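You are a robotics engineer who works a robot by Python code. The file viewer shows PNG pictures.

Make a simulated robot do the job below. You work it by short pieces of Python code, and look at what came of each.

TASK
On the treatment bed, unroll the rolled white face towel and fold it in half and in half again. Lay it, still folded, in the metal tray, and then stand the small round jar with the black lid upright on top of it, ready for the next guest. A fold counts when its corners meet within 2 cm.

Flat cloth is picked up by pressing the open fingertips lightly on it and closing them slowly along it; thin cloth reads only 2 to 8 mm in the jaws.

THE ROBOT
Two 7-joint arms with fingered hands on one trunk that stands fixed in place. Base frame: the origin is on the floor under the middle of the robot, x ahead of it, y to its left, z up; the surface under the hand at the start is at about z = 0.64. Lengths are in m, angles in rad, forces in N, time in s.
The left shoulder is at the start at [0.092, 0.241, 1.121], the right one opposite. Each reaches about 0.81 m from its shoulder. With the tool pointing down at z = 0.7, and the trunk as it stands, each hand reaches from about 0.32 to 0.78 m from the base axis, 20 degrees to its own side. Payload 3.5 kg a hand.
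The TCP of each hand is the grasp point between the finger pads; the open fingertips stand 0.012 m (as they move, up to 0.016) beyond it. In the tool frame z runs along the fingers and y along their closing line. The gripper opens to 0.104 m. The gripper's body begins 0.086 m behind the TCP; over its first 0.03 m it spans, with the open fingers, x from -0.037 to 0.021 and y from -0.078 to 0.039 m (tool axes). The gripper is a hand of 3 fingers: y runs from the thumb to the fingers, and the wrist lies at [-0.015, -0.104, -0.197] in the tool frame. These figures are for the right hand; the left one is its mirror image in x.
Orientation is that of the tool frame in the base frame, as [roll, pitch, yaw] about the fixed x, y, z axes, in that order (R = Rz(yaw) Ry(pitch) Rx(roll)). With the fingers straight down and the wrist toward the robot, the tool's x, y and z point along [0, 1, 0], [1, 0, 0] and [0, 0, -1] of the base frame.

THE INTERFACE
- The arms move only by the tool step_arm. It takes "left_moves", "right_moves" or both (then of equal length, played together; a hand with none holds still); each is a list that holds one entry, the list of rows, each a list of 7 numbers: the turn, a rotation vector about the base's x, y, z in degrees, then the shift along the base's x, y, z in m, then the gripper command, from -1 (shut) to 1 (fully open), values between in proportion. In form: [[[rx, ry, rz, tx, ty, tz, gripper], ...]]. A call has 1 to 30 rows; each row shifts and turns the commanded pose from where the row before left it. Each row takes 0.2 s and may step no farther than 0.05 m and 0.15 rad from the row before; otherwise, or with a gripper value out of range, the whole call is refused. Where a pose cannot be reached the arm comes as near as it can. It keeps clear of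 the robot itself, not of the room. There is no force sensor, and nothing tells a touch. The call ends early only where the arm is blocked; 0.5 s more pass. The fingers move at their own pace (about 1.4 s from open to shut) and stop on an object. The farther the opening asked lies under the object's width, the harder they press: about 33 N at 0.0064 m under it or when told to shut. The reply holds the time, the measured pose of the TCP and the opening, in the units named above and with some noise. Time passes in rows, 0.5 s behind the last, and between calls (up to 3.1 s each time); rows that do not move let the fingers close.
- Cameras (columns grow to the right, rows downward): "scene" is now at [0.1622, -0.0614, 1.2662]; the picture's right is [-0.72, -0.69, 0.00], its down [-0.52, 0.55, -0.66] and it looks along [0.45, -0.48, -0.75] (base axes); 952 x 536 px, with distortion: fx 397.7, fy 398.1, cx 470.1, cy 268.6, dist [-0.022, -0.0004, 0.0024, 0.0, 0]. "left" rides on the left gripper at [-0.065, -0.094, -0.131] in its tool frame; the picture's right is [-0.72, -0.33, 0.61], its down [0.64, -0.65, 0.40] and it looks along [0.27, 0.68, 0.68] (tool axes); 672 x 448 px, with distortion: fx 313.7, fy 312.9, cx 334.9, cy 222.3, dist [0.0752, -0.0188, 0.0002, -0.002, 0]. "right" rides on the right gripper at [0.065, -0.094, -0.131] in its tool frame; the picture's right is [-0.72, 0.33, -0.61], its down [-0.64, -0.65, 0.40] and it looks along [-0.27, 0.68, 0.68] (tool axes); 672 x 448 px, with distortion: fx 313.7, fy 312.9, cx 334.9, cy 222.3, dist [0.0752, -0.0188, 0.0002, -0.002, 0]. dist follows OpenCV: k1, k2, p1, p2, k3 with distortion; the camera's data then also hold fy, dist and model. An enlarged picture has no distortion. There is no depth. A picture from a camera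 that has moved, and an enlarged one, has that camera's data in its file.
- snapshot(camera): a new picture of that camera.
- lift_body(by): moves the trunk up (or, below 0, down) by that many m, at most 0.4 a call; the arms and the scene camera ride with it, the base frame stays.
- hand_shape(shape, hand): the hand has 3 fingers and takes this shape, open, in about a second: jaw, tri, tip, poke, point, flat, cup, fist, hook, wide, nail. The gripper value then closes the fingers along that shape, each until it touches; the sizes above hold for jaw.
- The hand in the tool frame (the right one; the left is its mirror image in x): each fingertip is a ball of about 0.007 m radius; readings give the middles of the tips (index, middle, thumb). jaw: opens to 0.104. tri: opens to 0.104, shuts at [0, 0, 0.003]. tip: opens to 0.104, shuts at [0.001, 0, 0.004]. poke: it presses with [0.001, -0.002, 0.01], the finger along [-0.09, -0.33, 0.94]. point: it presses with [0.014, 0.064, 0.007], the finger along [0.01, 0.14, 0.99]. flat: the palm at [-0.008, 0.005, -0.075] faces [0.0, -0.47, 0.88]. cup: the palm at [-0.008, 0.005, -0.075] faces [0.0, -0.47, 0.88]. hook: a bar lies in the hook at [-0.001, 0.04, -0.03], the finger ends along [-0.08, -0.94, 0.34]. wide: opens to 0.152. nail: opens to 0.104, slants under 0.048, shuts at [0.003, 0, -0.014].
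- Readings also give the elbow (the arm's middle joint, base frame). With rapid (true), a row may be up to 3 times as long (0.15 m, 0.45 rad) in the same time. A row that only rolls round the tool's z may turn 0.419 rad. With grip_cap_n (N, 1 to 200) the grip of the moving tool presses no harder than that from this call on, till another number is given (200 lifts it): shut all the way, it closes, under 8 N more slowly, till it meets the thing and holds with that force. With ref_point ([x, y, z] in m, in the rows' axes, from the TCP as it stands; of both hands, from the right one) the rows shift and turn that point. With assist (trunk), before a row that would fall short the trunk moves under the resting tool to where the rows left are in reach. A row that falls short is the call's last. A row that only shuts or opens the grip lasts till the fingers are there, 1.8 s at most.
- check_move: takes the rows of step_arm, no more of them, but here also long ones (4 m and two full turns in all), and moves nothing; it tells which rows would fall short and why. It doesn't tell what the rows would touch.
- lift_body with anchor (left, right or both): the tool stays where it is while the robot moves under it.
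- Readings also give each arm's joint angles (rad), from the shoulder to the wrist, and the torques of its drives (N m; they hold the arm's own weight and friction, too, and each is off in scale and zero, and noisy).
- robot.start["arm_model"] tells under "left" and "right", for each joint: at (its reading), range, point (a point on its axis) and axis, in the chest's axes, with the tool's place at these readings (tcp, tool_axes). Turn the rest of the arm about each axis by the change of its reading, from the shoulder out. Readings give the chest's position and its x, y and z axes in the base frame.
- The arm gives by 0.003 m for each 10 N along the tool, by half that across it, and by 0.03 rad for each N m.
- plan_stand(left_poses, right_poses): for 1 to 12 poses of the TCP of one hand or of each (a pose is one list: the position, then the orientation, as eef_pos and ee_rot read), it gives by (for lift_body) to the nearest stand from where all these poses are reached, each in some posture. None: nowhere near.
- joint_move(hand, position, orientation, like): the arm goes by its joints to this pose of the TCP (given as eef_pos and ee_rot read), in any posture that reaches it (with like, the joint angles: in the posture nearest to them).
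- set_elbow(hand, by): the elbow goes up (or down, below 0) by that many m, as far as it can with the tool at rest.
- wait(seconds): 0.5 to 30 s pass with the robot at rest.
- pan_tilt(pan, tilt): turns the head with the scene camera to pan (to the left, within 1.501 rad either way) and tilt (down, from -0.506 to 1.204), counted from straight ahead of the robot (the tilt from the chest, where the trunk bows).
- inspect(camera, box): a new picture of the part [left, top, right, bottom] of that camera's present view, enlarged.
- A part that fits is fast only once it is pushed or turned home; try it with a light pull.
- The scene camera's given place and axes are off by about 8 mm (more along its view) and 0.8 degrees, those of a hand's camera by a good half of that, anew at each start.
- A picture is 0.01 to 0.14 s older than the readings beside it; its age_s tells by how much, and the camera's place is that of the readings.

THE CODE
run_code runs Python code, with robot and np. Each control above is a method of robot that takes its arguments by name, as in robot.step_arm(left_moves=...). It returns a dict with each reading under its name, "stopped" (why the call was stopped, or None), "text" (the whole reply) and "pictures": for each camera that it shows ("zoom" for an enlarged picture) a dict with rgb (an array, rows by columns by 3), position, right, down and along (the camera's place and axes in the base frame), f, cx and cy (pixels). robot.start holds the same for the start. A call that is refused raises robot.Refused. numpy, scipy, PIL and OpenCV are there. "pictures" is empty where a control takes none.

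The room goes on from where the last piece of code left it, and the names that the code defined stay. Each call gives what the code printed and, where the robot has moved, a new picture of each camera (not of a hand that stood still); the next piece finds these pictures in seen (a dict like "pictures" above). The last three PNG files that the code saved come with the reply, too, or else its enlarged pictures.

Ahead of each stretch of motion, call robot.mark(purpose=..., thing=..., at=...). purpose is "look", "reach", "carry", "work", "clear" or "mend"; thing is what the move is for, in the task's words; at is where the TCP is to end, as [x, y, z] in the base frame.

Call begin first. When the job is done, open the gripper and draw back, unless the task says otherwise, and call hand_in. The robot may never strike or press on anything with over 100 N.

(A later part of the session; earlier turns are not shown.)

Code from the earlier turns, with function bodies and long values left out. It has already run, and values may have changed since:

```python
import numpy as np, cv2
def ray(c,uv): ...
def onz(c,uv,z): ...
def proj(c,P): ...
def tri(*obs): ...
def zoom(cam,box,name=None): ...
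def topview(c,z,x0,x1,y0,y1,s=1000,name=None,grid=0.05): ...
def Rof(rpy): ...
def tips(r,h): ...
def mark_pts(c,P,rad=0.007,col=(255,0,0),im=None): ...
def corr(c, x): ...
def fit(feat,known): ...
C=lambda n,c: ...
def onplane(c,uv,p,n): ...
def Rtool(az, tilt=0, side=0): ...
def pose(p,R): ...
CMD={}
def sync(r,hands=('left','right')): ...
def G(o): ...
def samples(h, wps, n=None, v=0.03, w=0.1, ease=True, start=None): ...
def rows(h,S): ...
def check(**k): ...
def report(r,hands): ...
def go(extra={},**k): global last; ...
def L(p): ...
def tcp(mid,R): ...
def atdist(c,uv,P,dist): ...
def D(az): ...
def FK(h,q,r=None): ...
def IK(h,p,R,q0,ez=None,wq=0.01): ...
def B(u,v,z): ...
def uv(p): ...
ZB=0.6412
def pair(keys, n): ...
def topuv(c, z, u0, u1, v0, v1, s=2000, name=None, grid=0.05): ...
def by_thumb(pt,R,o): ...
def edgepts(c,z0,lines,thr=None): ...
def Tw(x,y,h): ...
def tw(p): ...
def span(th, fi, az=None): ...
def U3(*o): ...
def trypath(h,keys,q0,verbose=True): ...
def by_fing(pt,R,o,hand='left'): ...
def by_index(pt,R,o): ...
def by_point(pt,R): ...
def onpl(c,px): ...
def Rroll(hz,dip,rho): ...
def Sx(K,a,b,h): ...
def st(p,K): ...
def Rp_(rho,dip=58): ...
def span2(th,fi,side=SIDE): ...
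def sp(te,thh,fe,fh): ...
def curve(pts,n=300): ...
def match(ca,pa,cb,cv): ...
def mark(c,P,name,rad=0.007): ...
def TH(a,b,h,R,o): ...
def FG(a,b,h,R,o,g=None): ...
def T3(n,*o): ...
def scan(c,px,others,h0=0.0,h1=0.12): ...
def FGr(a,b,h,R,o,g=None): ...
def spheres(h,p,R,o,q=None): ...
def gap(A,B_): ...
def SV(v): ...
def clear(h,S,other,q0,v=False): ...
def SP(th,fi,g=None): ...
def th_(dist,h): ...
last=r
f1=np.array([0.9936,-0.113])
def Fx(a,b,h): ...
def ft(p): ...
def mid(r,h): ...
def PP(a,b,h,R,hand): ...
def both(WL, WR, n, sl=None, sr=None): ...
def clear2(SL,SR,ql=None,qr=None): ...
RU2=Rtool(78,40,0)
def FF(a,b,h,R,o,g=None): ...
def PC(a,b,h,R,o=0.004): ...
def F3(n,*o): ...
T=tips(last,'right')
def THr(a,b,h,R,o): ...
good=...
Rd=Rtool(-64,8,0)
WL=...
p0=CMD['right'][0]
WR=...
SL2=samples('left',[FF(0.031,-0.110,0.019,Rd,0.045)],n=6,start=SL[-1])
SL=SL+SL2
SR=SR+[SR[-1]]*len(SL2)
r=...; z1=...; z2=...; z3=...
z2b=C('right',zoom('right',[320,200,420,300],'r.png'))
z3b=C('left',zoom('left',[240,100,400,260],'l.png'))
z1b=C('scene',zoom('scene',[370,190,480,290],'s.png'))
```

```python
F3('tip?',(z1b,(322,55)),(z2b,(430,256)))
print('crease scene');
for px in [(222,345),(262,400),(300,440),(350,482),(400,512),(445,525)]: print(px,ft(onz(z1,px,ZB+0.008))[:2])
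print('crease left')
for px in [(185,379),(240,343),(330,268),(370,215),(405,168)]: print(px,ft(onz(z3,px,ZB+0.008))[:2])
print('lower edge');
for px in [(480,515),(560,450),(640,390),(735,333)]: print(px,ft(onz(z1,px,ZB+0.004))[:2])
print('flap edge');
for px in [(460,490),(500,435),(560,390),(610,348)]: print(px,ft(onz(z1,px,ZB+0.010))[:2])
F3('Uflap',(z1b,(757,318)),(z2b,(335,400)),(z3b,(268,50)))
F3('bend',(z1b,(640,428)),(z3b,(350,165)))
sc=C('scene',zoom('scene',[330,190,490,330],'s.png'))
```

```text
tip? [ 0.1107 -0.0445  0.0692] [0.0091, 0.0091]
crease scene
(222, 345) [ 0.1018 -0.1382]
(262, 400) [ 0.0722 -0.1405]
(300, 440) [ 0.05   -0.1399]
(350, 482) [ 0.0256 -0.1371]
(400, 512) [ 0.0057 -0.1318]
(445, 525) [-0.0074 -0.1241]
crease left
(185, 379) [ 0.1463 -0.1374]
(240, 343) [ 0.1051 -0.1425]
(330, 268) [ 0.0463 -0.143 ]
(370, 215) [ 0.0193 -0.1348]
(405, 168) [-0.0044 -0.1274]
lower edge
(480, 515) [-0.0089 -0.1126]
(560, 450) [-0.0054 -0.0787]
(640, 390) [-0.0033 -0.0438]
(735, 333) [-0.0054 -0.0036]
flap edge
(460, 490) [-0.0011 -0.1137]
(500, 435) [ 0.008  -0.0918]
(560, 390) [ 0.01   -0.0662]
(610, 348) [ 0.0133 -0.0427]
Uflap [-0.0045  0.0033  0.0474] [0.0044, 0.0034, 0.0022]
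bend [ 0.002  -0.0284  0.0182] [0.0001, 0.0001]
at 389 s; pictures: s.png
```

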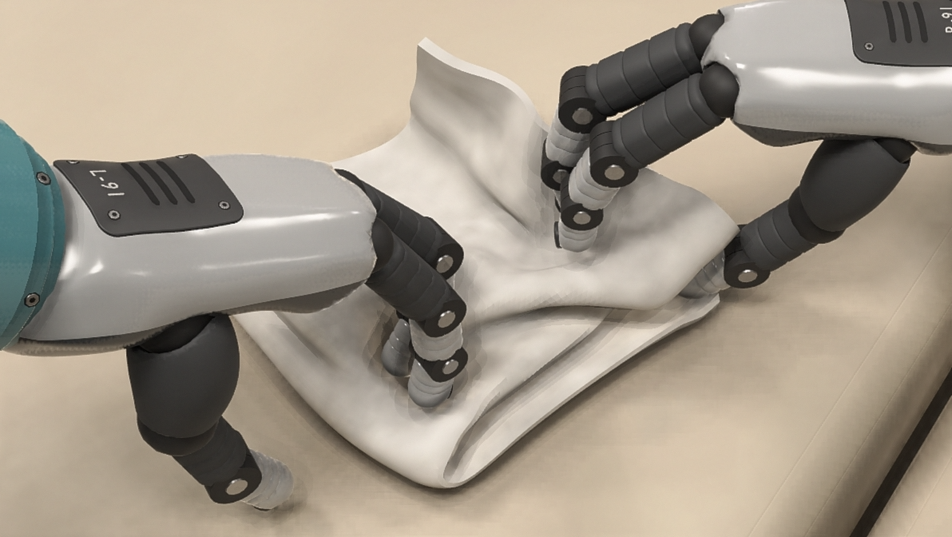

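```python
Re_=Rtool(-62,6,0)
WL=[FF(0.030,-0.108,0.030,Rd,0.04),FF(0.024,-0.096,0.033,Re_,0.04),FF(0.0215,-0.092,0.027,Re_,0.04),FF(0.0215,-0.093,0.0175,Re_,0.04),FF(0.019,-0.106,0.017,Re_,0.04),FF(0.016,-0.120,0.017,Re_,0.04)]
SL=samples('left',WL,n=16)
SR=[CMD['right']]*len(SL)
robot.mark(purpose='work',thing='face towel: roll the closed end of the second crease back',at=list(map(float,SL[-1][0])))
clear2(SL,SR)
r=check(left=SL)
def look3(bs=[330,190,490,330],br=[180,160,420,370],bl=[170,110,500,448]):
    global z1,z2,z3
    for h in ['left','right']:
        print(h,[np.round(ft(t),4) for t in tips(last,h)])
    z1=C('scene',zoom('scene',bs,'s.png'))
    z2=C('right',zoom('right',br,'r.png'))
    z3=C('left',zoom('left',bl,'l.png'))
if 'every row' in r['text']:
    r=go(left=SL);look3()
```

```text
right q [ 1.37  0.72 -1.04  1.39  2.38 -0.83 -1.41] err 0.0000 jar 0.059 low 0.046
gap other 0.014 at row 8 spheres (5, 2) jar 0.137 low 0.094 q end [ 1.75  0.6  -1.45  1.84  1.21 -0.85  0.19] err 0.0000
every row is in reach
left fingertips at the last pose, as now bent (base frame): [[0.605, -0.012, 0.659], [0.62, -0.004, 0.66], [0.583, 0.043, 0.654]]
left pos [0.5961 0.0171 0.6604] err mm [-3.9  0.3 -0.7] rot err [-0.2  0.2 -0.2] open 0.0389 
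   q [1.735, 0.6, -1.435, 1.848, 1.203, -0.859, 0.187] tau [10.57, 1.58, 5.94, 0.89, 0.31, -0.1, -0.32] elbow [0.4345, 0.3882, 0.8424]
t 393.0 stopped None chest [0.1601, -0.0002, 0.9262] []
left [array([ 0.0061, -0.1202,  0.0173]), array([ 0.0229, -0.1206,  0.0179]), array([ 0.0105, -0.1751,  0.0132])]
right [array([ 0.026 , -0.0415,  0.0443]), array([ 0.0394, -0.0311,  0.0445]), array([ 0.0068, -0.007 ,  0.0128])]
at 393 s; pictures: scene, left, s.png, r.png, l.png
```

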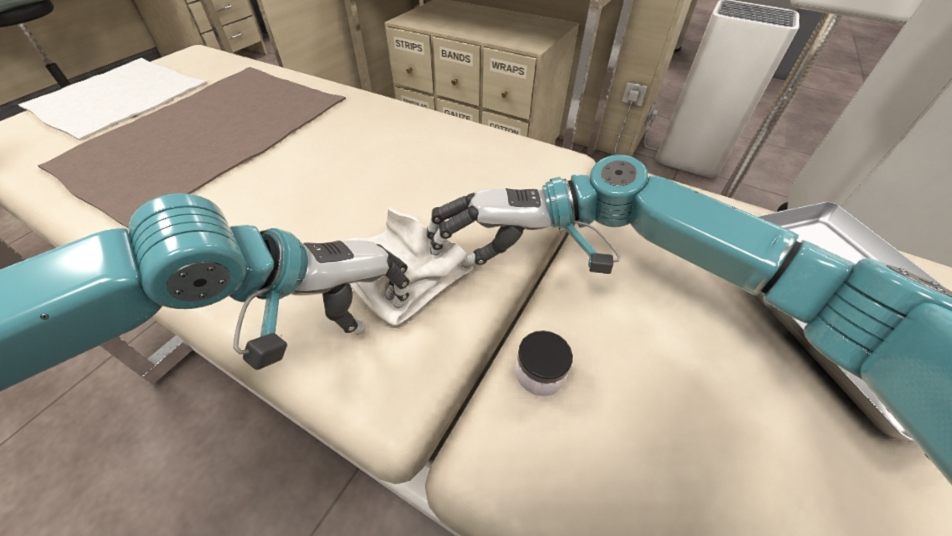

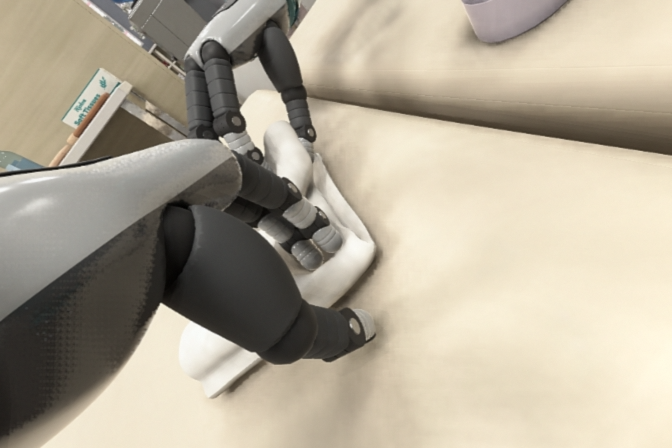

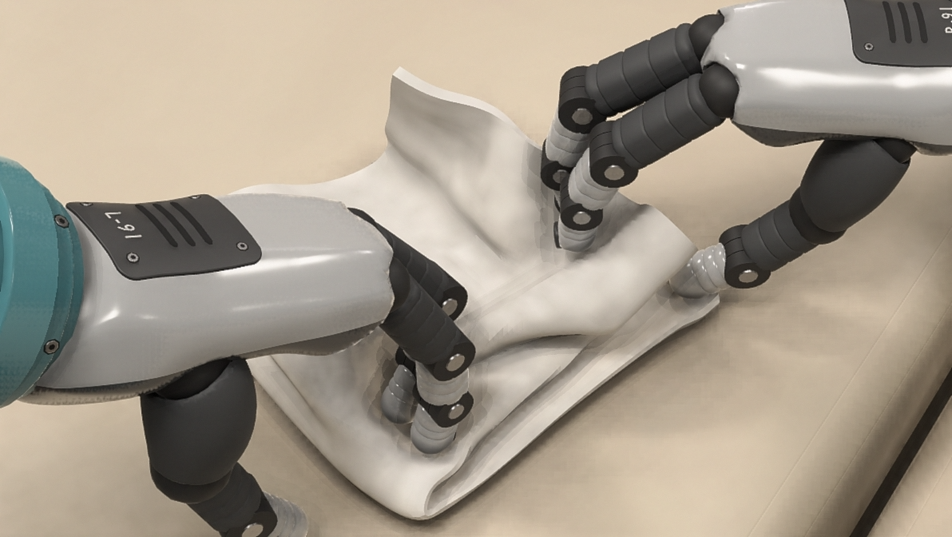

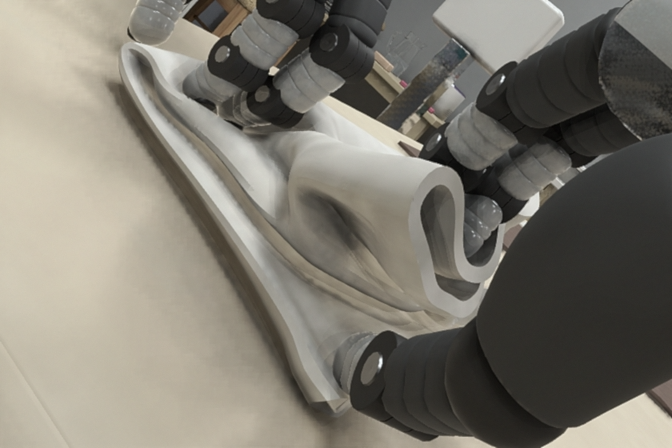

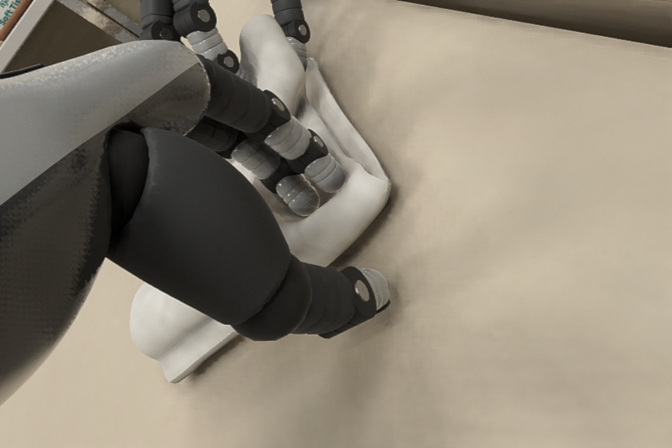

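```python
F3('closed',(z1,(423,515)),(z2,(126,50)),(z3,(388,183)))
F3('Ulow',(z1,(717,300)),(z2,(320,404)))
F3('Uflap',(z1,(688,232)),(z2,(448,172)),(z3,(262,18)))
F3('bend',(z1,(605,330)),(z2,(290,172)),(z3,(300,85)))
print('crease scene');
for px in [(258,375),(300,435),(350,480),(400,513)]: print(px,ft(onz(z1,px,ZB+0.008))[:2])
print('crease left')
for px in [(175,382),(240,338),(335,262),(370,222)]: print(px,ft(onz(z3,px,ZB+0.008))[:2])
for px in [(400,70),(490,110),(388,150)]:
    print(px,[np.round(ft(onz(z1,px,ZB+h))[:2],4) for h in (0.02,0.03,0.04,0.05,0.06)])
z2b=C('right',zoom('right',[290,210,410,330],'r.png'))
z3b=C('left',zoom('left',[230,90,390,250],'l.png'))
z1b=C('scene',zoom('scene',[370,195,490,305],'s.png'))
```

```text
closed [-0.0121 -0.1377  0.0105] [0.0009, 0.0014, 0.0015]
Ulow [-0.0034 -0.0017  0.0048] [0.0008, 0.0008]
Uflap [-0.0061 -0.0192  0.0571] [0.0015, 0.0036, 0.0032]
bend [-0.0012 -0.0554  0.0281] [0.0033, 0.0019, 0.0032]
crease scene
(258, 375) [ 0.0754 -0.1463]
(300, 435) [ 0.0432 -0.1491]
(350, 480) [ 0.0164 -0.1464]
(400, 513) [-0.0054 -0.1413]
crease left
(175, 382) [ 0.1354 -0.1505]
(240, 338) [ 0.0862 -0.1537]
(335, 262) [ 0.025  -0.1531]
(370, 222) [ 0.0028 -0.1478]
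(400, 70) [array([ 0.1666, -0.0236]), array([ 0.1557, -0.0292]), array([ 0.1448, -0.0348]), array([ 0.1337, -0.0403]), array([ 0.1228, -0.0458])]
(490, 110) [array([ 0.1225, -0.0105]), array([ 0.1126, -0.0164]), array([ 0.1027, -0.0223]), array([ 0.0928, -0.0282]), array([ 0.0829, -0.0342])]
(388, 150) [array([ 0.1298, -0.0539]), array([ 0.1197, -0.0587]), array([ 0.1097, -0.0635]), array([ 0.0996, -0.0684]), array([ 0.0895, -0.0732])]
at 393 s; pictures: r.png, l.png, s.png
```

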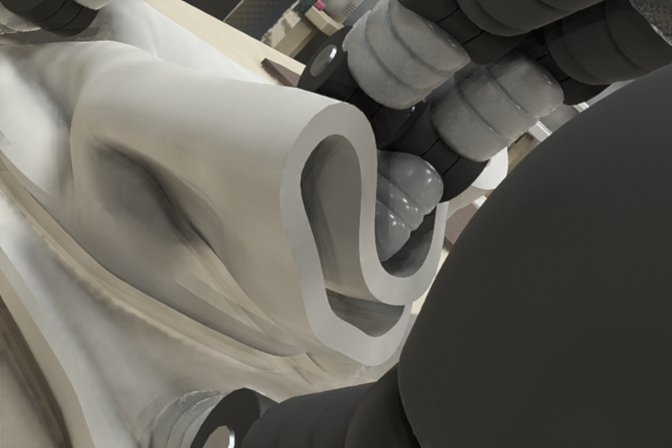

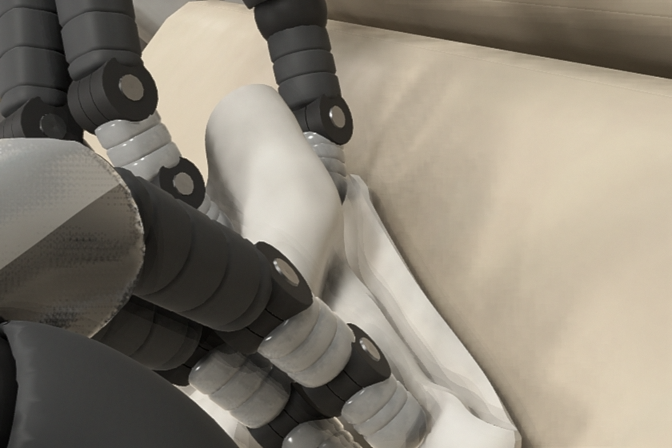

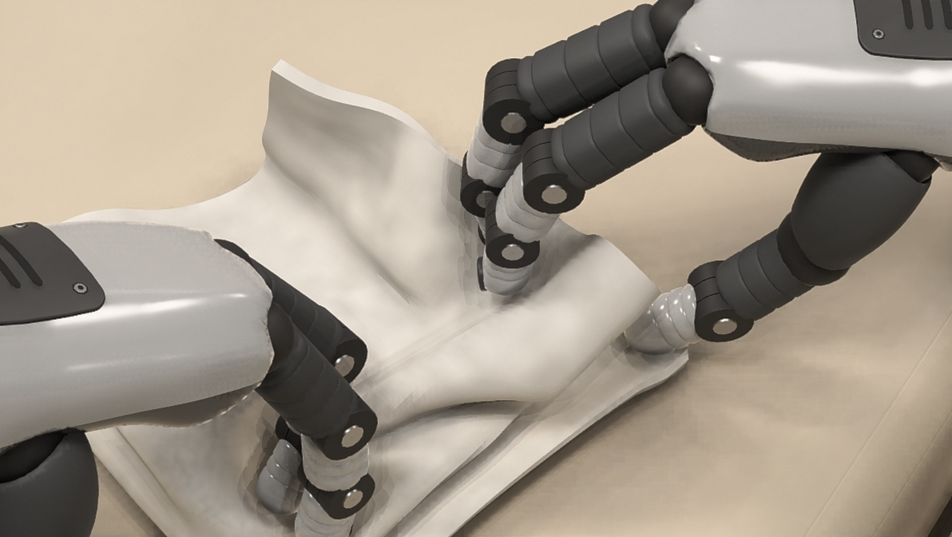

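```python
cv_=curve([(300,150),(320,112),(345,103),(372,135),(376,200),(378,262),(398,278),(425,255),(440,205)])
for px in [(658,292),(640,263),(620,243),(600,235),(575,228),(560,222),(465,168),(440,145),(410,118)]:
    a=scan(z1b,px,[(z2b,cv_)],0.01,0.08);print(px,ft(a[0]),a[1])
print('top ridge')
cr=curve([(75,100),(100,65),(150,58),(220,78),(290,90),(340,100)])
cl=curve([(335,210),(335,180),(305,130),(280,95),(250,85),(215,100),(205,140)])
for px in [(535,398),(570,370),(610,335),(640,305),(658,290)]:
    a=scan(z1b,px,[(z2b,cr)],0.01,0.08);b=scan(z1b,px,[(z3b,cl)],0.01,0.08);print(px,ft(a[0]),a[1],ft(b[0]),b[1])
F3('tip?',(z1b,(278,65)),(z2b,(500,165)))
a=scan(z2b,(490,180),[(z1b,curve([(465,168),(410,118),(340,92),(280,62),(268,110),(265,165)]))],0.01,0.1);print(ft(a[0]),a[1],proj(z1b,a[0]))
```

```text
(658, 292) [-0.0114 -0.0188  0.0515] 0.0027
(640, 263) [-0.0061 -0.0203  0.0595] 0.0001
(620, 243) [ 0.0026 -0.0198  0.06  ] 0.0001
(600, 235) [ 0.0118 -0.0191  0.0555] 0.0
(575, 228) [ 0.0268 -0.016   0.045 ] 0.0001
(560, 222) [ 0.0317 -0.0172  0.0445] 0.0002
(465, 168) [ 0.0571 -0.0299  0.055 ] 0.0001
(440, 145) [ 0.0669 -0.0309  0.0575] 0.0047
(410, 118) [ 0.0787 -0.0323  0.0605] 0.0102
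top ridge
(535, 398) [-0.0047 -0.0563  0.0315] 0.0003 [-0.0123 -0.0617  0.0425] 0.0001
(570, 370) [-0.0109 -0.0488  0.0425] 0.0002 [-0.0116 -0.0493  0.0435] 0.0
(610, 335) [-0.0133 -0.037   0.0495] 0.0 [-0.0112 -0.0353  0.0465] 0.0
(640, 305) [-0.014  -0.0272  0.0545] 0.0002 [-0.0108 -0.0245  0.05  ] 0.0002
(658, 290) [-0.0152 -0.022   0.0575] 0.0001 [-0.0084 -0.0162  0.048 ] 0.0001
tip? [ 0.114  -0.0521  0.0668] [0.0013, 0.0013]
[ 0.0778 -0.0357  0.0635] 0.0006 [[400.7557 116.9065]]
at 393 s; pictures: none, as the robot has not moved
```

```python
def FFr(a,b,h,R,o): return (by_fing(Fx(a,b,h),R,o,'right')+np.array([-0.0005,0.0008,-0.001]),R,G(o))
Rs1=Rtool(92,10,0)
WR=[FFr(0.029,-0.038,0.053,Rtool(81,33,0),0.036),FFr(0.019,-0.037,0.059,Rtool(86,22,0),0.036),FFr(0.013,-0.030,0.052,Rtool(90,14,0),0.036),FFr(0.013,-0.021,0.034,Rs1,0.036),FFr(0.013,-0.015,0.0195,Rs1,0.036)]
SR=samples('right',WR,n=16)
robot.mark(purpose='work',thing='face towel: smooth the flap down on the lower half',at=list(map(float,SR[-1][0])))
clear2([CMD['left']]*len(SR),SR)
print([ft(p+R@np.array([0,-0.025,0.003])) for p,R,g in SR[::3]])
r=check(right=SR)
if 'every row' in r['text']:
    r=go(right=SR);look3(br=[150,130,480,400])
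```

```text
right q [ 1.74  0.63 -1.34  1.25  2.07 -1.15 -1.18] err 0.0000 jar 0.061 low 0.049
gap other 0.037 at row 8 spheres (5, 2) jar 0.138 low 0.094 q end [ 1.74  0.6  -1.44  1.84  1.2  -0.86  0.18] err 0.0000
[array([ 0.0063, -0.0079,  0.0132]), array([ 0.0026, -0.0061,  0.0254]), array([-0.004 , -0.0025,  0.0373]), array([-0.0086,  0.0047,  0.0415]), array([-0.0104,  0.0184,  0.0312]), array([-0.0098,  0.0276,  0.0114])]
every row is in reach
right fingertips at the last pose, as now bent (base frame): [[0.648, -0.1, 0.66], [0.665, -0.1, 0.66], [0.656, -0.151, 0.652]]
right pos [ 0.6561 -0.1247  0.6612] err mm [ 1.5 -0.1  1.3] rot err [ 0.3 -0.   0.2] open 0.0361 
   q [1.74, 0.628, -1.333, 1.248, 2.077, -1.161, -1.185] tau [14.12, 1.08, 5.7, 0.91, 0.28, 0.21, 0.05] elbow [0.4297, -0.3941, 0.8458]
t 396.8 stopped None chest [0.1602, -0.0001, 0.926] []
left [array([ 0.0062, -0.1206,  0.0172]), array([ 0.0228, -0.121 ,  0.0178]), array([ 0.0105, -0.1755,  0.0131])]
right [array([ 0.0065, -0.019 ,  0.0203]), array([ 0.0221, -0.0123,  0.0205]), array([-0.008 ,  0.0287,  0.0122])]
at 397 s; pictures: scene, right, s.png, r.png, l.png
```

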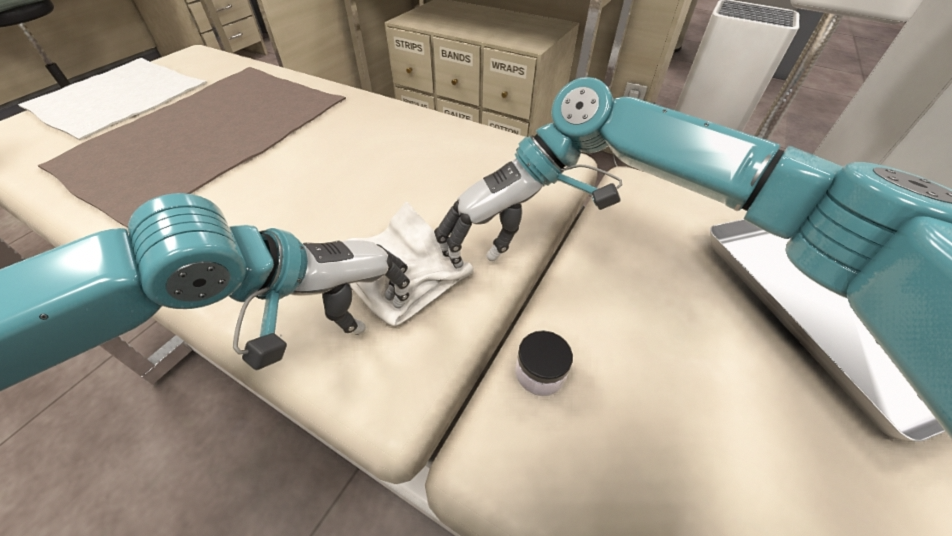

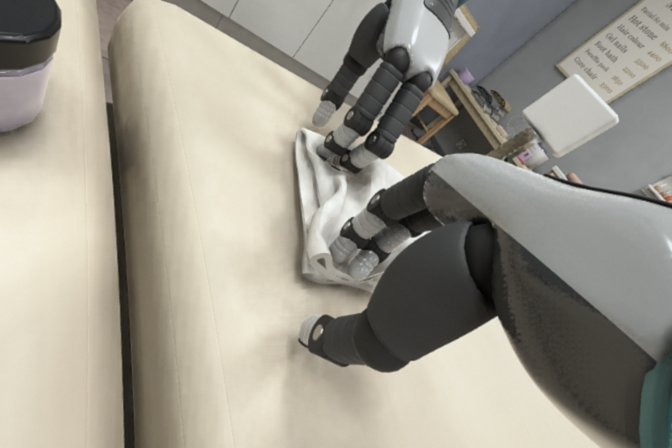

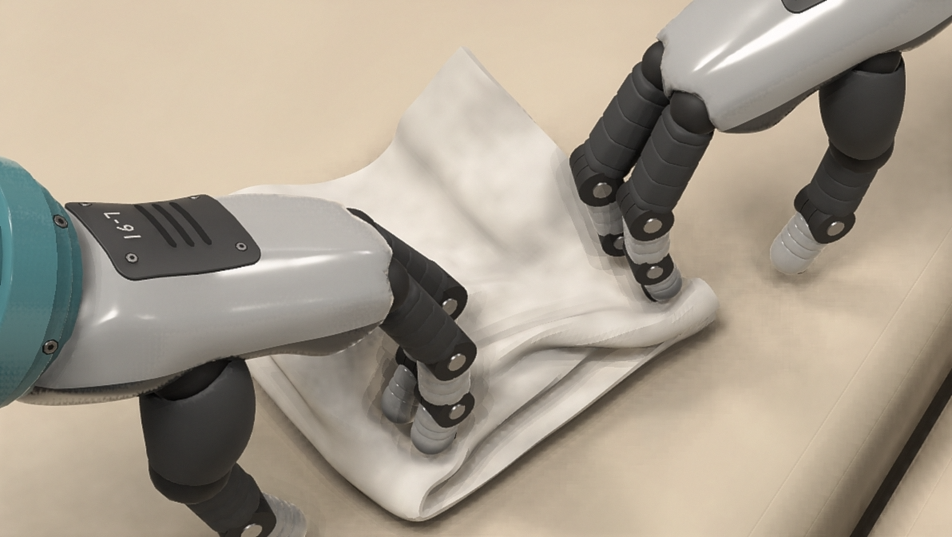

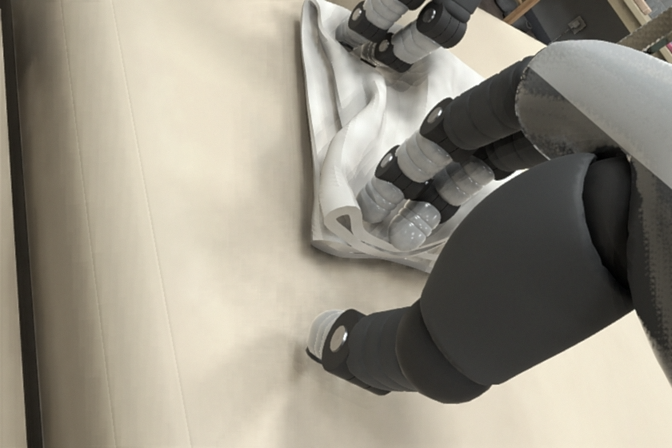

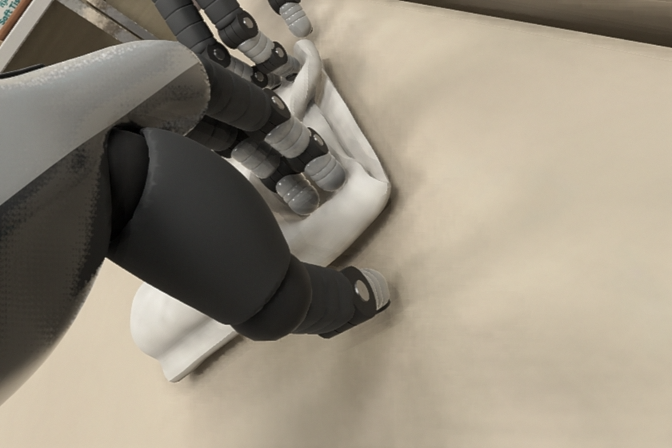

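```python
for px in [(465,50),(545,130),(398,135)]:
    print(px,[np.round(ft(onz(z1,px,ZB+h))[:2],4) for h in (0.01,0.02,0.03,0.04,0.05)])
z2b=C('right',zoom('right',[285,190,405,310],'r.png'))
z1b=C('scene',zoom('scene',[370,195,490,305],'s.png'))
F3('Uflap',(z1,(708,290)),(z2,(333,215)))
print('Ulow',ft(onz(z2,(315,244),ZB+0.004)),ft(onz(z2,(430,271),ZB+0.003)))
```

```text
(465, 50) [array([0.1703, 0.0098]), array([0.1594, 0.0035]), array([ 0.1487, -0.0027]), array([ 0.1378, -0.009 ]), array([ 0.127 , -0.0152])]
(545, 130) [array([0.1079, 0.0046]), array([ 0.0986, -0.0016]), array([ 0.0892, -0.0077]), array([ 0.08  , -0.0138]), array([ 0.0707, -0.0199])]
(398, 135) [array([ 0.1445, -0.0413]), array([ 0.1343, -0.0464]), array([ 0.1241, -0.0514]), array([ 0.114 , -0.0564]), array([ 0.1038, -0.0615])]
Uflap [-0.0086 -0.0098  0.0193] [0.0019, 0.0019]
Ulow [-0.0072 -0.0064  0.004 ] [ 0.0559 -0.012   0.003 ]
at 397 s; pictures: r.png, s.png
```

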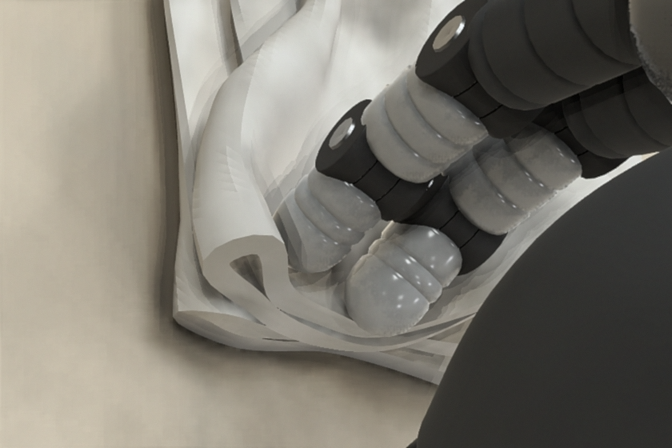

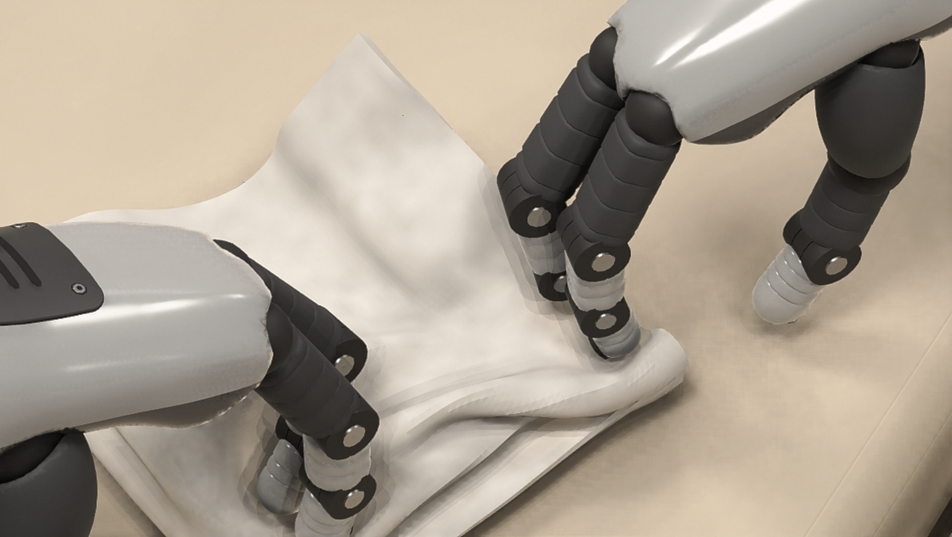

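```python
Rs2=Rtool(84,8,0)
WR=[FFr(0.016,-0.017,0.040,Rs1,0.036),FFr(0.05,-0.028,0.060,Rtool(89,9,0),0.04),FFr(0.108,-0.040,0.060,Rs2,0.05),FFr(0.120,-0.040,0.052,Rs2,0.05)]
SR=samples('right',WR,n=12)
robot.mark(purpose='reach',thing='face towel: raised open corner',at=list(map(float,SR[-1][0])))
clear2([CMD['left']]*len(SR),SR)
r=check(right=SR)
if 'every row' in r['text']:
    r=go(right=SR);look3(br=[130,100,480,400])
```

```text
right q [ 1.88  0.26 -1.35  0.74  2.04 -1.19 -1.14] err 0.0000 jar 0.121 low 0.097
gap other 0.043 at row 5 spheres (15, 2) jar 0.138 low 0.094 q end [ 1.74  0.6  -1.44  1.84  1.2  -0.86  0.18] err 0.0000
every row is in reach
right fingertips at the last pose, as now bent (base frame): [[0.732, -0.036, 0.692], [0.749, -0.038, 0.692], [0.733, -0.087, 0.686]]
right pos [ 0.7355 -0.0624  0.693 ] err mm [ 0.6 -1.7  0.7] rot err [0.2 0.1 0.1] open 0.0484 
   q [1.873, 0.26, -1.335, 0.733, 2.026, -1.196, -1.145] tau [17.58, -0.95, 4.88, 1.13, 0.64, 0.15, -0.01] elbow [0.4712, -0.2903, 0.8765]
t 399.8 stopped None chest [0.1602, -0.0002, 0.9262] []
left [array([ 0.0061, -0.1206,  0.0171]), array([ 0.0227, -0.1211,  0.0177]), array([ 0.0104, -0.1756,  0.013 ])]
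right [array([ 0.1132, -0.0437,  0.0529]), array([ 0.127 , -0.0342,  0.0526]), array([0.0843, 0.0132, 0.044 ])]
at 400 s; pictures: scene, right, s.png, r.png, l.png
```

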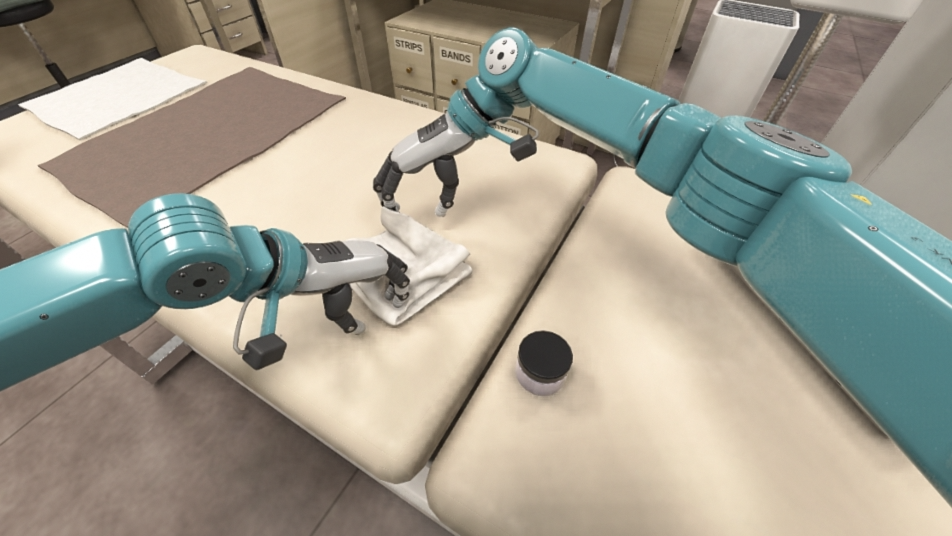

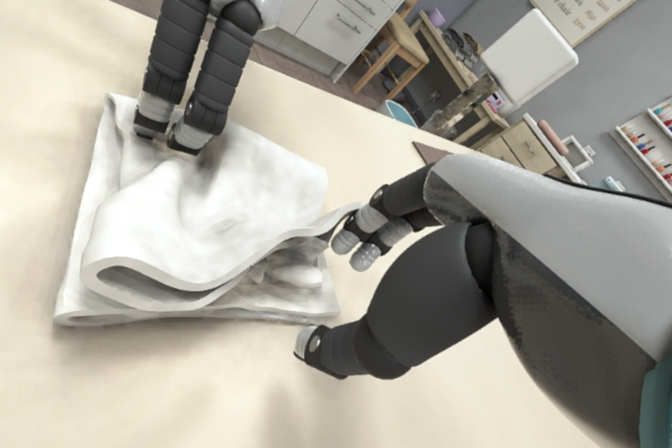

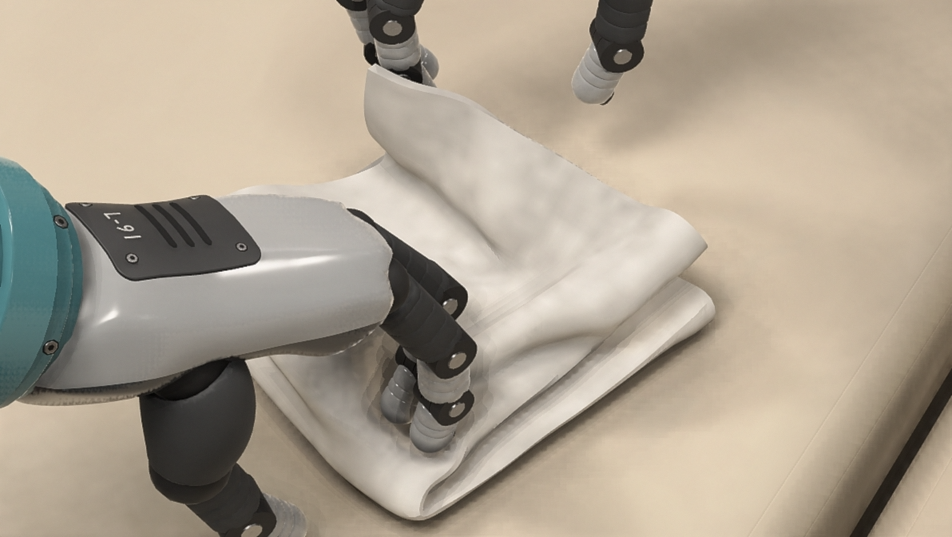

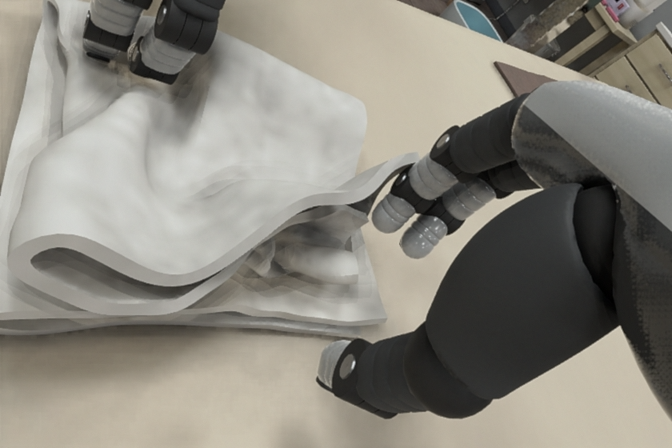

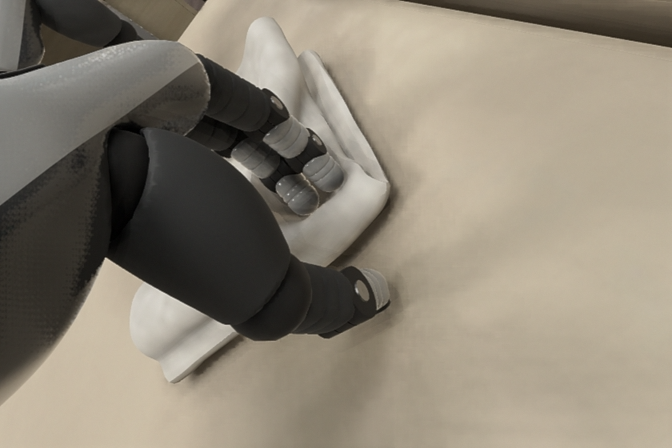

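```python
z2b=C('right',zoom('right',[225,190,375,340],'r.png'))
z2c=C('right',zoom('right',[40,150,270,340],'r2.png'))
z1b=C('scene',zoom('scene',[360,195,480,295],'s.png'))
```

```text
at 400 s; pictures: r.png, r2.png, s.png
```

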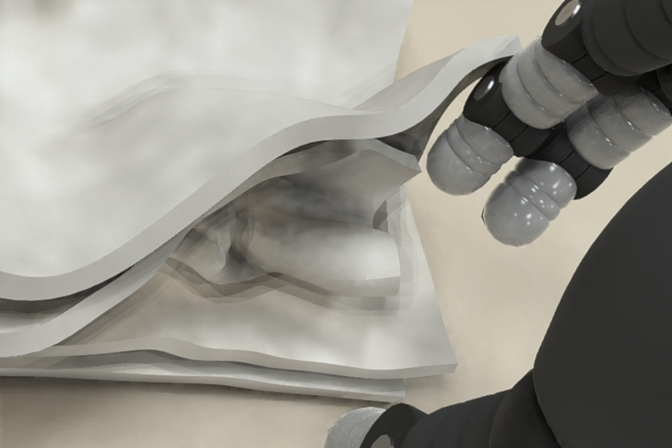

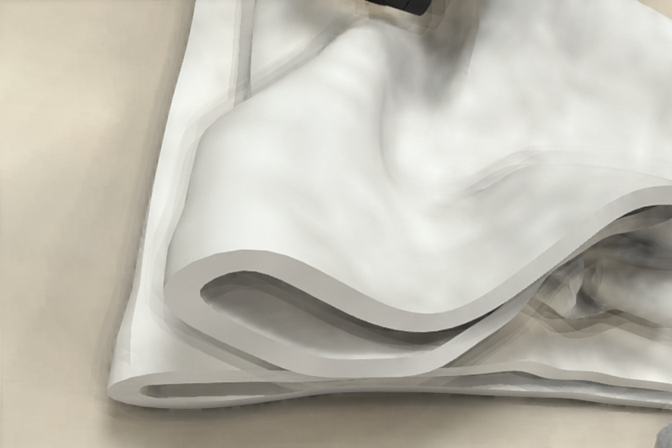

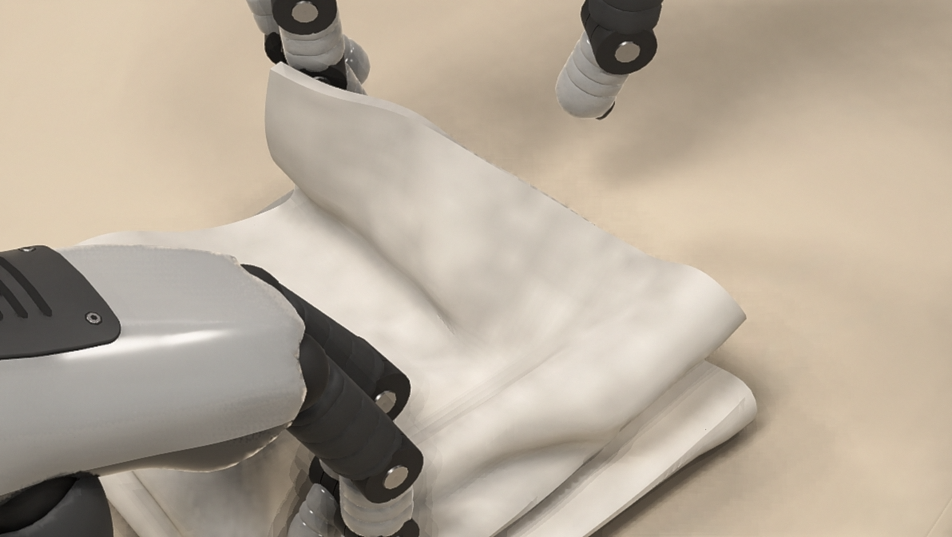

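```python
zk=C('right',zoom('right',[240,238,315,300],'r.png'))
zk2=C('right',zoom('right',[285,215,360,290],'r2.png'))
print('K3',ft(onz(z2b,(455,367),ZB+0.007)),'K1',ft(onz(z2b,(403,385),ZB+0.0025)),'Ulow',ft(onz(z2c,(115,388),ZB+0.004)))
F3('K2',(z2b,(518,42)),(z1b,(277,66)))
F3('Uflap',(z2c,(170,290)),(z1b,(742,315)))
for nm,px in [('K4',(418,168)),('bulge end',(398,270)),('knot',(232,250)),('bulge bottom',(395,300))]:
    print(nm,[ft(onz(z2b,px,ZB+h)) for h in (0.012,0.02,0.03,0.04,0.05)])
```

```text
K3 [ 0.1481 -0.0178  0.007 ] K1 [ 0.134  -0.0143  0.0025] Ulow [-0.0086 -0.0109  0.004 ]
K2 [ 0.1134 -0.0611  0.0762] [0.0005, 0.0005]
Uflap [-0.0078 -0.0118  0.0459] [0.0, 0.0]
K4 [array([ 0.1436, -0.0705,  0.012 ]), array([ 0.1354, -0.0648,  0.02  ]), array([ 0.1253, -0.0576,  0.03  ]), array([ 0.1151, -0.0504,  0.04  ]), array([ 0.105 , -0.0432,  0.05  ])]
bulge end [array([ 0.1299, -0.0394,  0.012 ]), array([ 0.1224, -0.0351,  0.02  ]), array([ 0.1131, -0.0299,  0.03  ]), array([ 0.1038, -0.0246,  0.04  ]), array([ 0.0945, -0.0194,  0.05  ])]
knot [array([ 0.0835, -0.0384,  0.012 ]), array([ 0.0783, -0.0343,  0.02  ]), array([ 0.0718, -0.0291,  0.03  ]), array([ 0.0654, -0.0239,  0.04  ]), array([ 0.059 , -0.0187,  0.05  ])]
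bulge bottom [array([ 0.1273, -0.0313,  0.012 ]), array([ 0.12  , -0.0275,  0.02  ]), array([ 0.1108, -0.0228,  0.03  ]), array([ 0.1017, -0.018 ,  0.04  ]), array([ 0.0925, -0.0133,  0.05  ])]
at 400 s; pictures: r.png, r2.png
```

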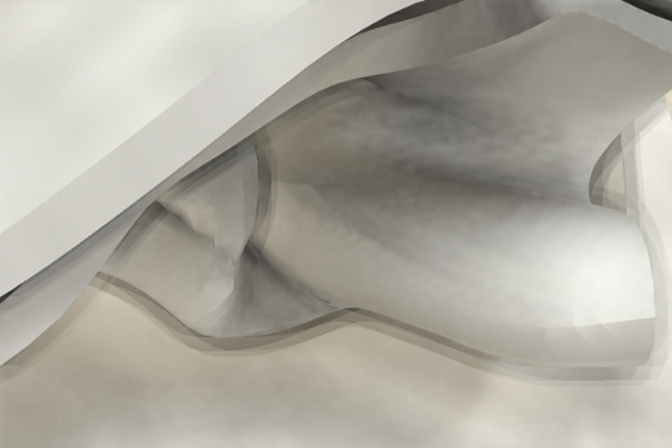

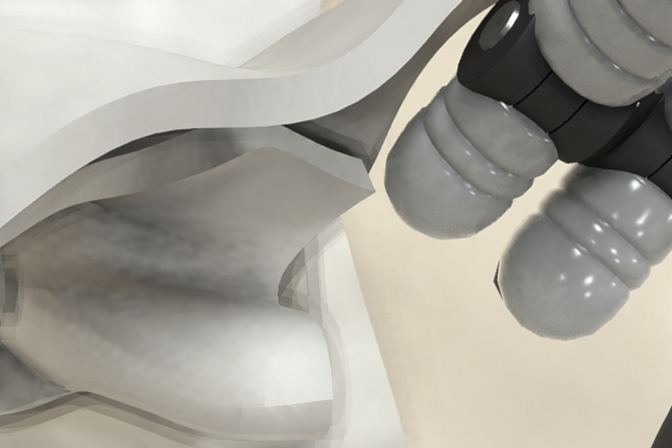

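```python
cs=curve([(742,315),(700,268),(655,255),(560,205),(450,135),(400,105),(350,92),(277,66)])
for px in [(0,280),(60,285),(120,255),(200,195),(260,150),(320,125),(390,122),(430,95),(470,58),(515,42)]:
    a=scan(z2b,px,[(z1b,cs)],0.01,0.1);print(px,ft(a[0]),a[1])
co=curve([(277,66),(266,110),(270,155),(298,190),(270,215),(220,228),(160,238)])
print('K2 open edge')
for px in [(500,55),(455,95),(430,135),(415,160),(400,75),(370,100)]:
    a=scan(z2b,px,[(z1b,co)],0.005,0.1);print(px,ft(a[0]),a[1])
print('Ulow',ft(onz(z1b,(752,415),ZB+0.004)))
F3('Ulow',(z1b,(752,412)),(z2c,(115,388)),(z3,(308,53)))
mark(z2b,tips(last,'right'),'r.png')
```

```text
(0, 280) [ 0.0255 -0.0126  0.043 ] 0.0002
(60, 285) [ 0.0346 -0.0135  0.0415] 0.0002
(120, 255) [ 0.0425 -0.018   0.0445] 0.0002
(200, 195) [ 0.052 -0.026  0.053] 0.0002
(260, 150) [ 0.0593 -0.0322  0.06  ] 0.0002
(320, 125) [ 0.0689 -0.0368  0.0645] 0.0003
(390, 122) [ 0.0833 -0.0398  0.0665] 0.0002
(430, 95) [ 0.0915 -0.0458  0.07  ] 0.0002
(470, 58) [ 0.1006 -0.0546  0.074 ] 0.0002
(515, 42) [ 0.1137 -0.0613  0.076 ] 0.0005
K2 open edge
(500, 55) [ 0.1148 -0.0619  0.0705] 0.0002
(455, 95) [ 0.1197 -0.0644  0.0515] 0.0001
(430, 135) [ 0.1237 -0.0624  0.0375] 0.0001
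(415, 160) [ 0.1247 -0.0597  0.03  ] 0.0
(400, 75) [ 0.107  -0.0682  0.048 ] 0.0
(370, 100) [ 0.1121 -0.0726  0.0315] 0.0004
Ulow [-0.0066 -0.0073  0.004 ]
Ulow [-0.0079 -0.0092  0.0108] [0.002, 0.0011, 0.0029]
at 400 s; pictures: r.png
```

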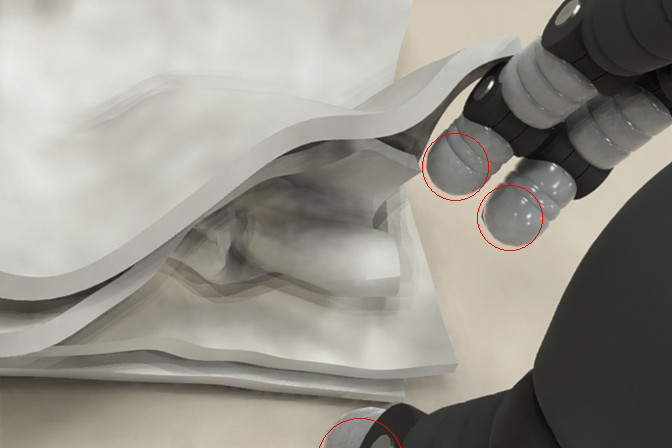

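```python
Rs3=Rtool(90,24,0)
WR=[FFr(0.121,-0.047,0.052,Rtool(87,15,0),0.05),FFr(0.119,-0.053,0.051,Rs3,0.05)]
SR=samples('right',WR,n=6)
robot.mark(purpose='reach',thing='face towel: inner corner with the snag',at=list(map(float,SR[-1][0])))
clear2([CMD['left']]*len(SR),SR)
r=check(right=SR)
zA=z2b
if 'every row' in r['text']:
    r=go(right=SR)
    print([ft(t) for t in tips(last,'right')])
    z2b=C('right',zoom('right',[215,180,385,350],'r.png'))
    z1b=C('scene',zoom('scene',[360,195,480,295],'s.png'))
```

```text
right q [ 1.77  0.18 -1.16  0.48  2.2  -1.31 -1.5 ] err 0.0000 jar 0.133 low 0.099
gap other 0.072 at row 5 spheres (15, 2) jar 0.138 low 0.094 q end [ 1.74  0.6  -1.43  1.84  1.2  -0.86  0.18] err 0.0000
every row is in reach
right fingertips at the last pose, as now bent (base frame): [[0.726, -0.019, 0.692], [0.743, -0.019, 0.692], [0.733, -0.078, 0.667]]
right pos [ 0.7315 -0.0497  0.6832] err mm [ 0.  -1.   0.7] rot err [ 0.1 -0.1  0. ] open 0.0484 
   q [1.77, 0.183, -1.145, 0.476, 2.187, -1.318, -1.504] tau [17.5, 0.13, 3.49, 2.02, 0.72, 0.08, 0.08] elbow [0.473, -0.2702, 0.85]
t 401.8 stopped None chest [0.1603, -0.0002, 0.9261] []
[array([ 0.1113, -0.0567,  0.0519]), array([ 0.1262, -0.0488,  0.0515]), array([ 0.0908, -0.0013,  0.0259])]
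at 402 s; pictures: scene, right, r.png, s.png
```

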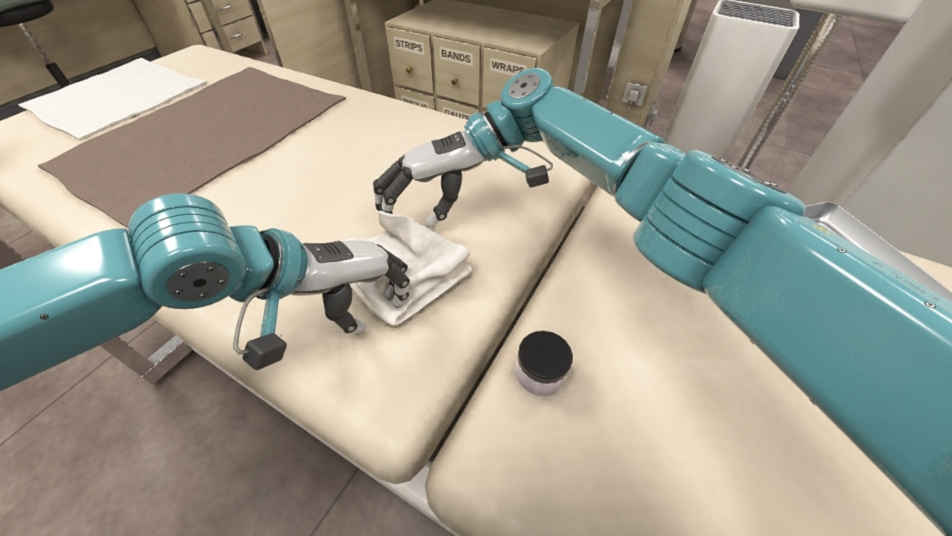

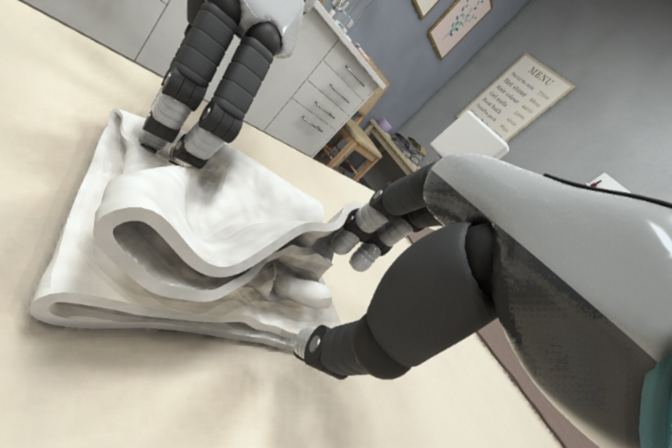

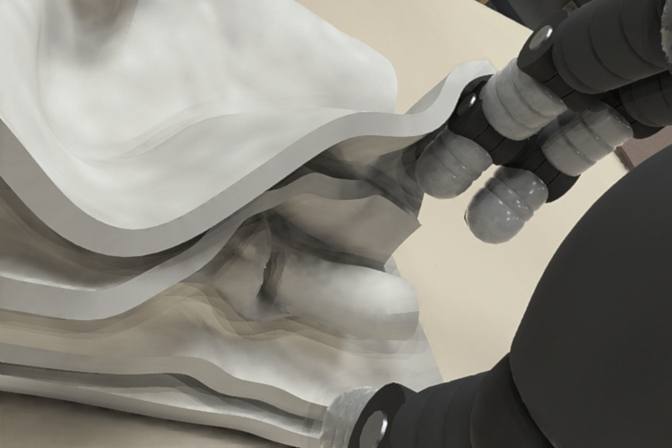

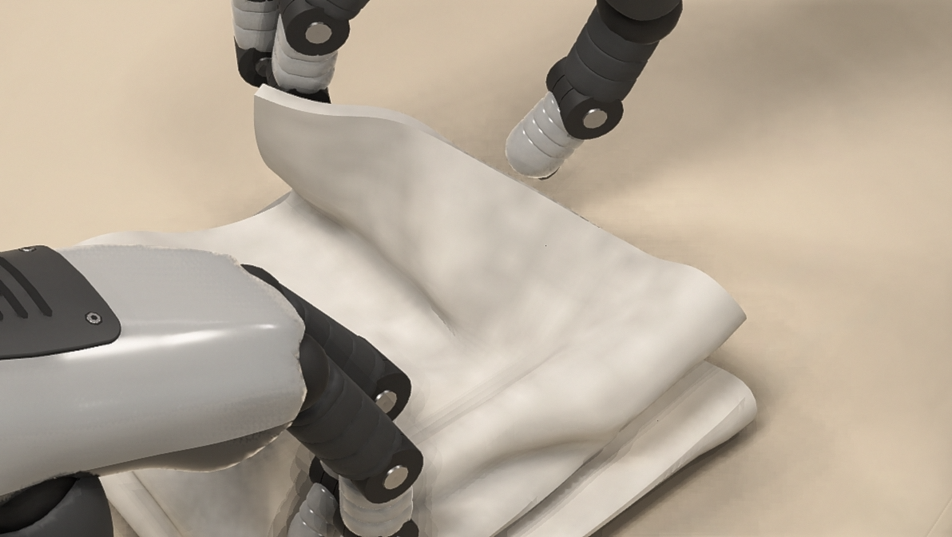

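```python
F3('K4 tip',(zA,(418,168)),(z2b,(417,222)))
F3('K4 edge bend',(zA,(368,142)),(z2b,(382,193)))
F3('notch',(zA,(376,228)),(z2b,(384,268)))
F3('bulge end',(zA,(398,280)),(z2b,(417,315)))
F3('knot',(zA,(232,250)),(z2b,(263,292)))
F3('knot top',(zA,(240,205)),(z2b,(266,220)))
F3('K2',(z2b,(490,66)),(z1b,(260,88)))
zk=C('right',zoom('right',[255,215,345,315],'r.png'))
```

```text
K4 tip [ 0.116  -0.0516  0.0386] [0.0005, 0.0005]
K4 edge bend [ 0.1007 -0.0531  0.0411] [0.0003, 0.0003]
notch [ 0.1049 -0.0375  0.0335] [0.0007, 0.0007]
bulge end [ 0.1072 -0.0244  0.0359] [0.0001, 0.0001]
knot [ 0.0799 -0.0345  0.0188] [0.0009, 0.0009]
knot top [ 0.0698 -0.0361  0.0354] [0.0011, 0.0011]
K2 [ 0.109  -0.0688  0.0759] [0.0002, 0.0002]
at 402 s; pictures: r.png
```

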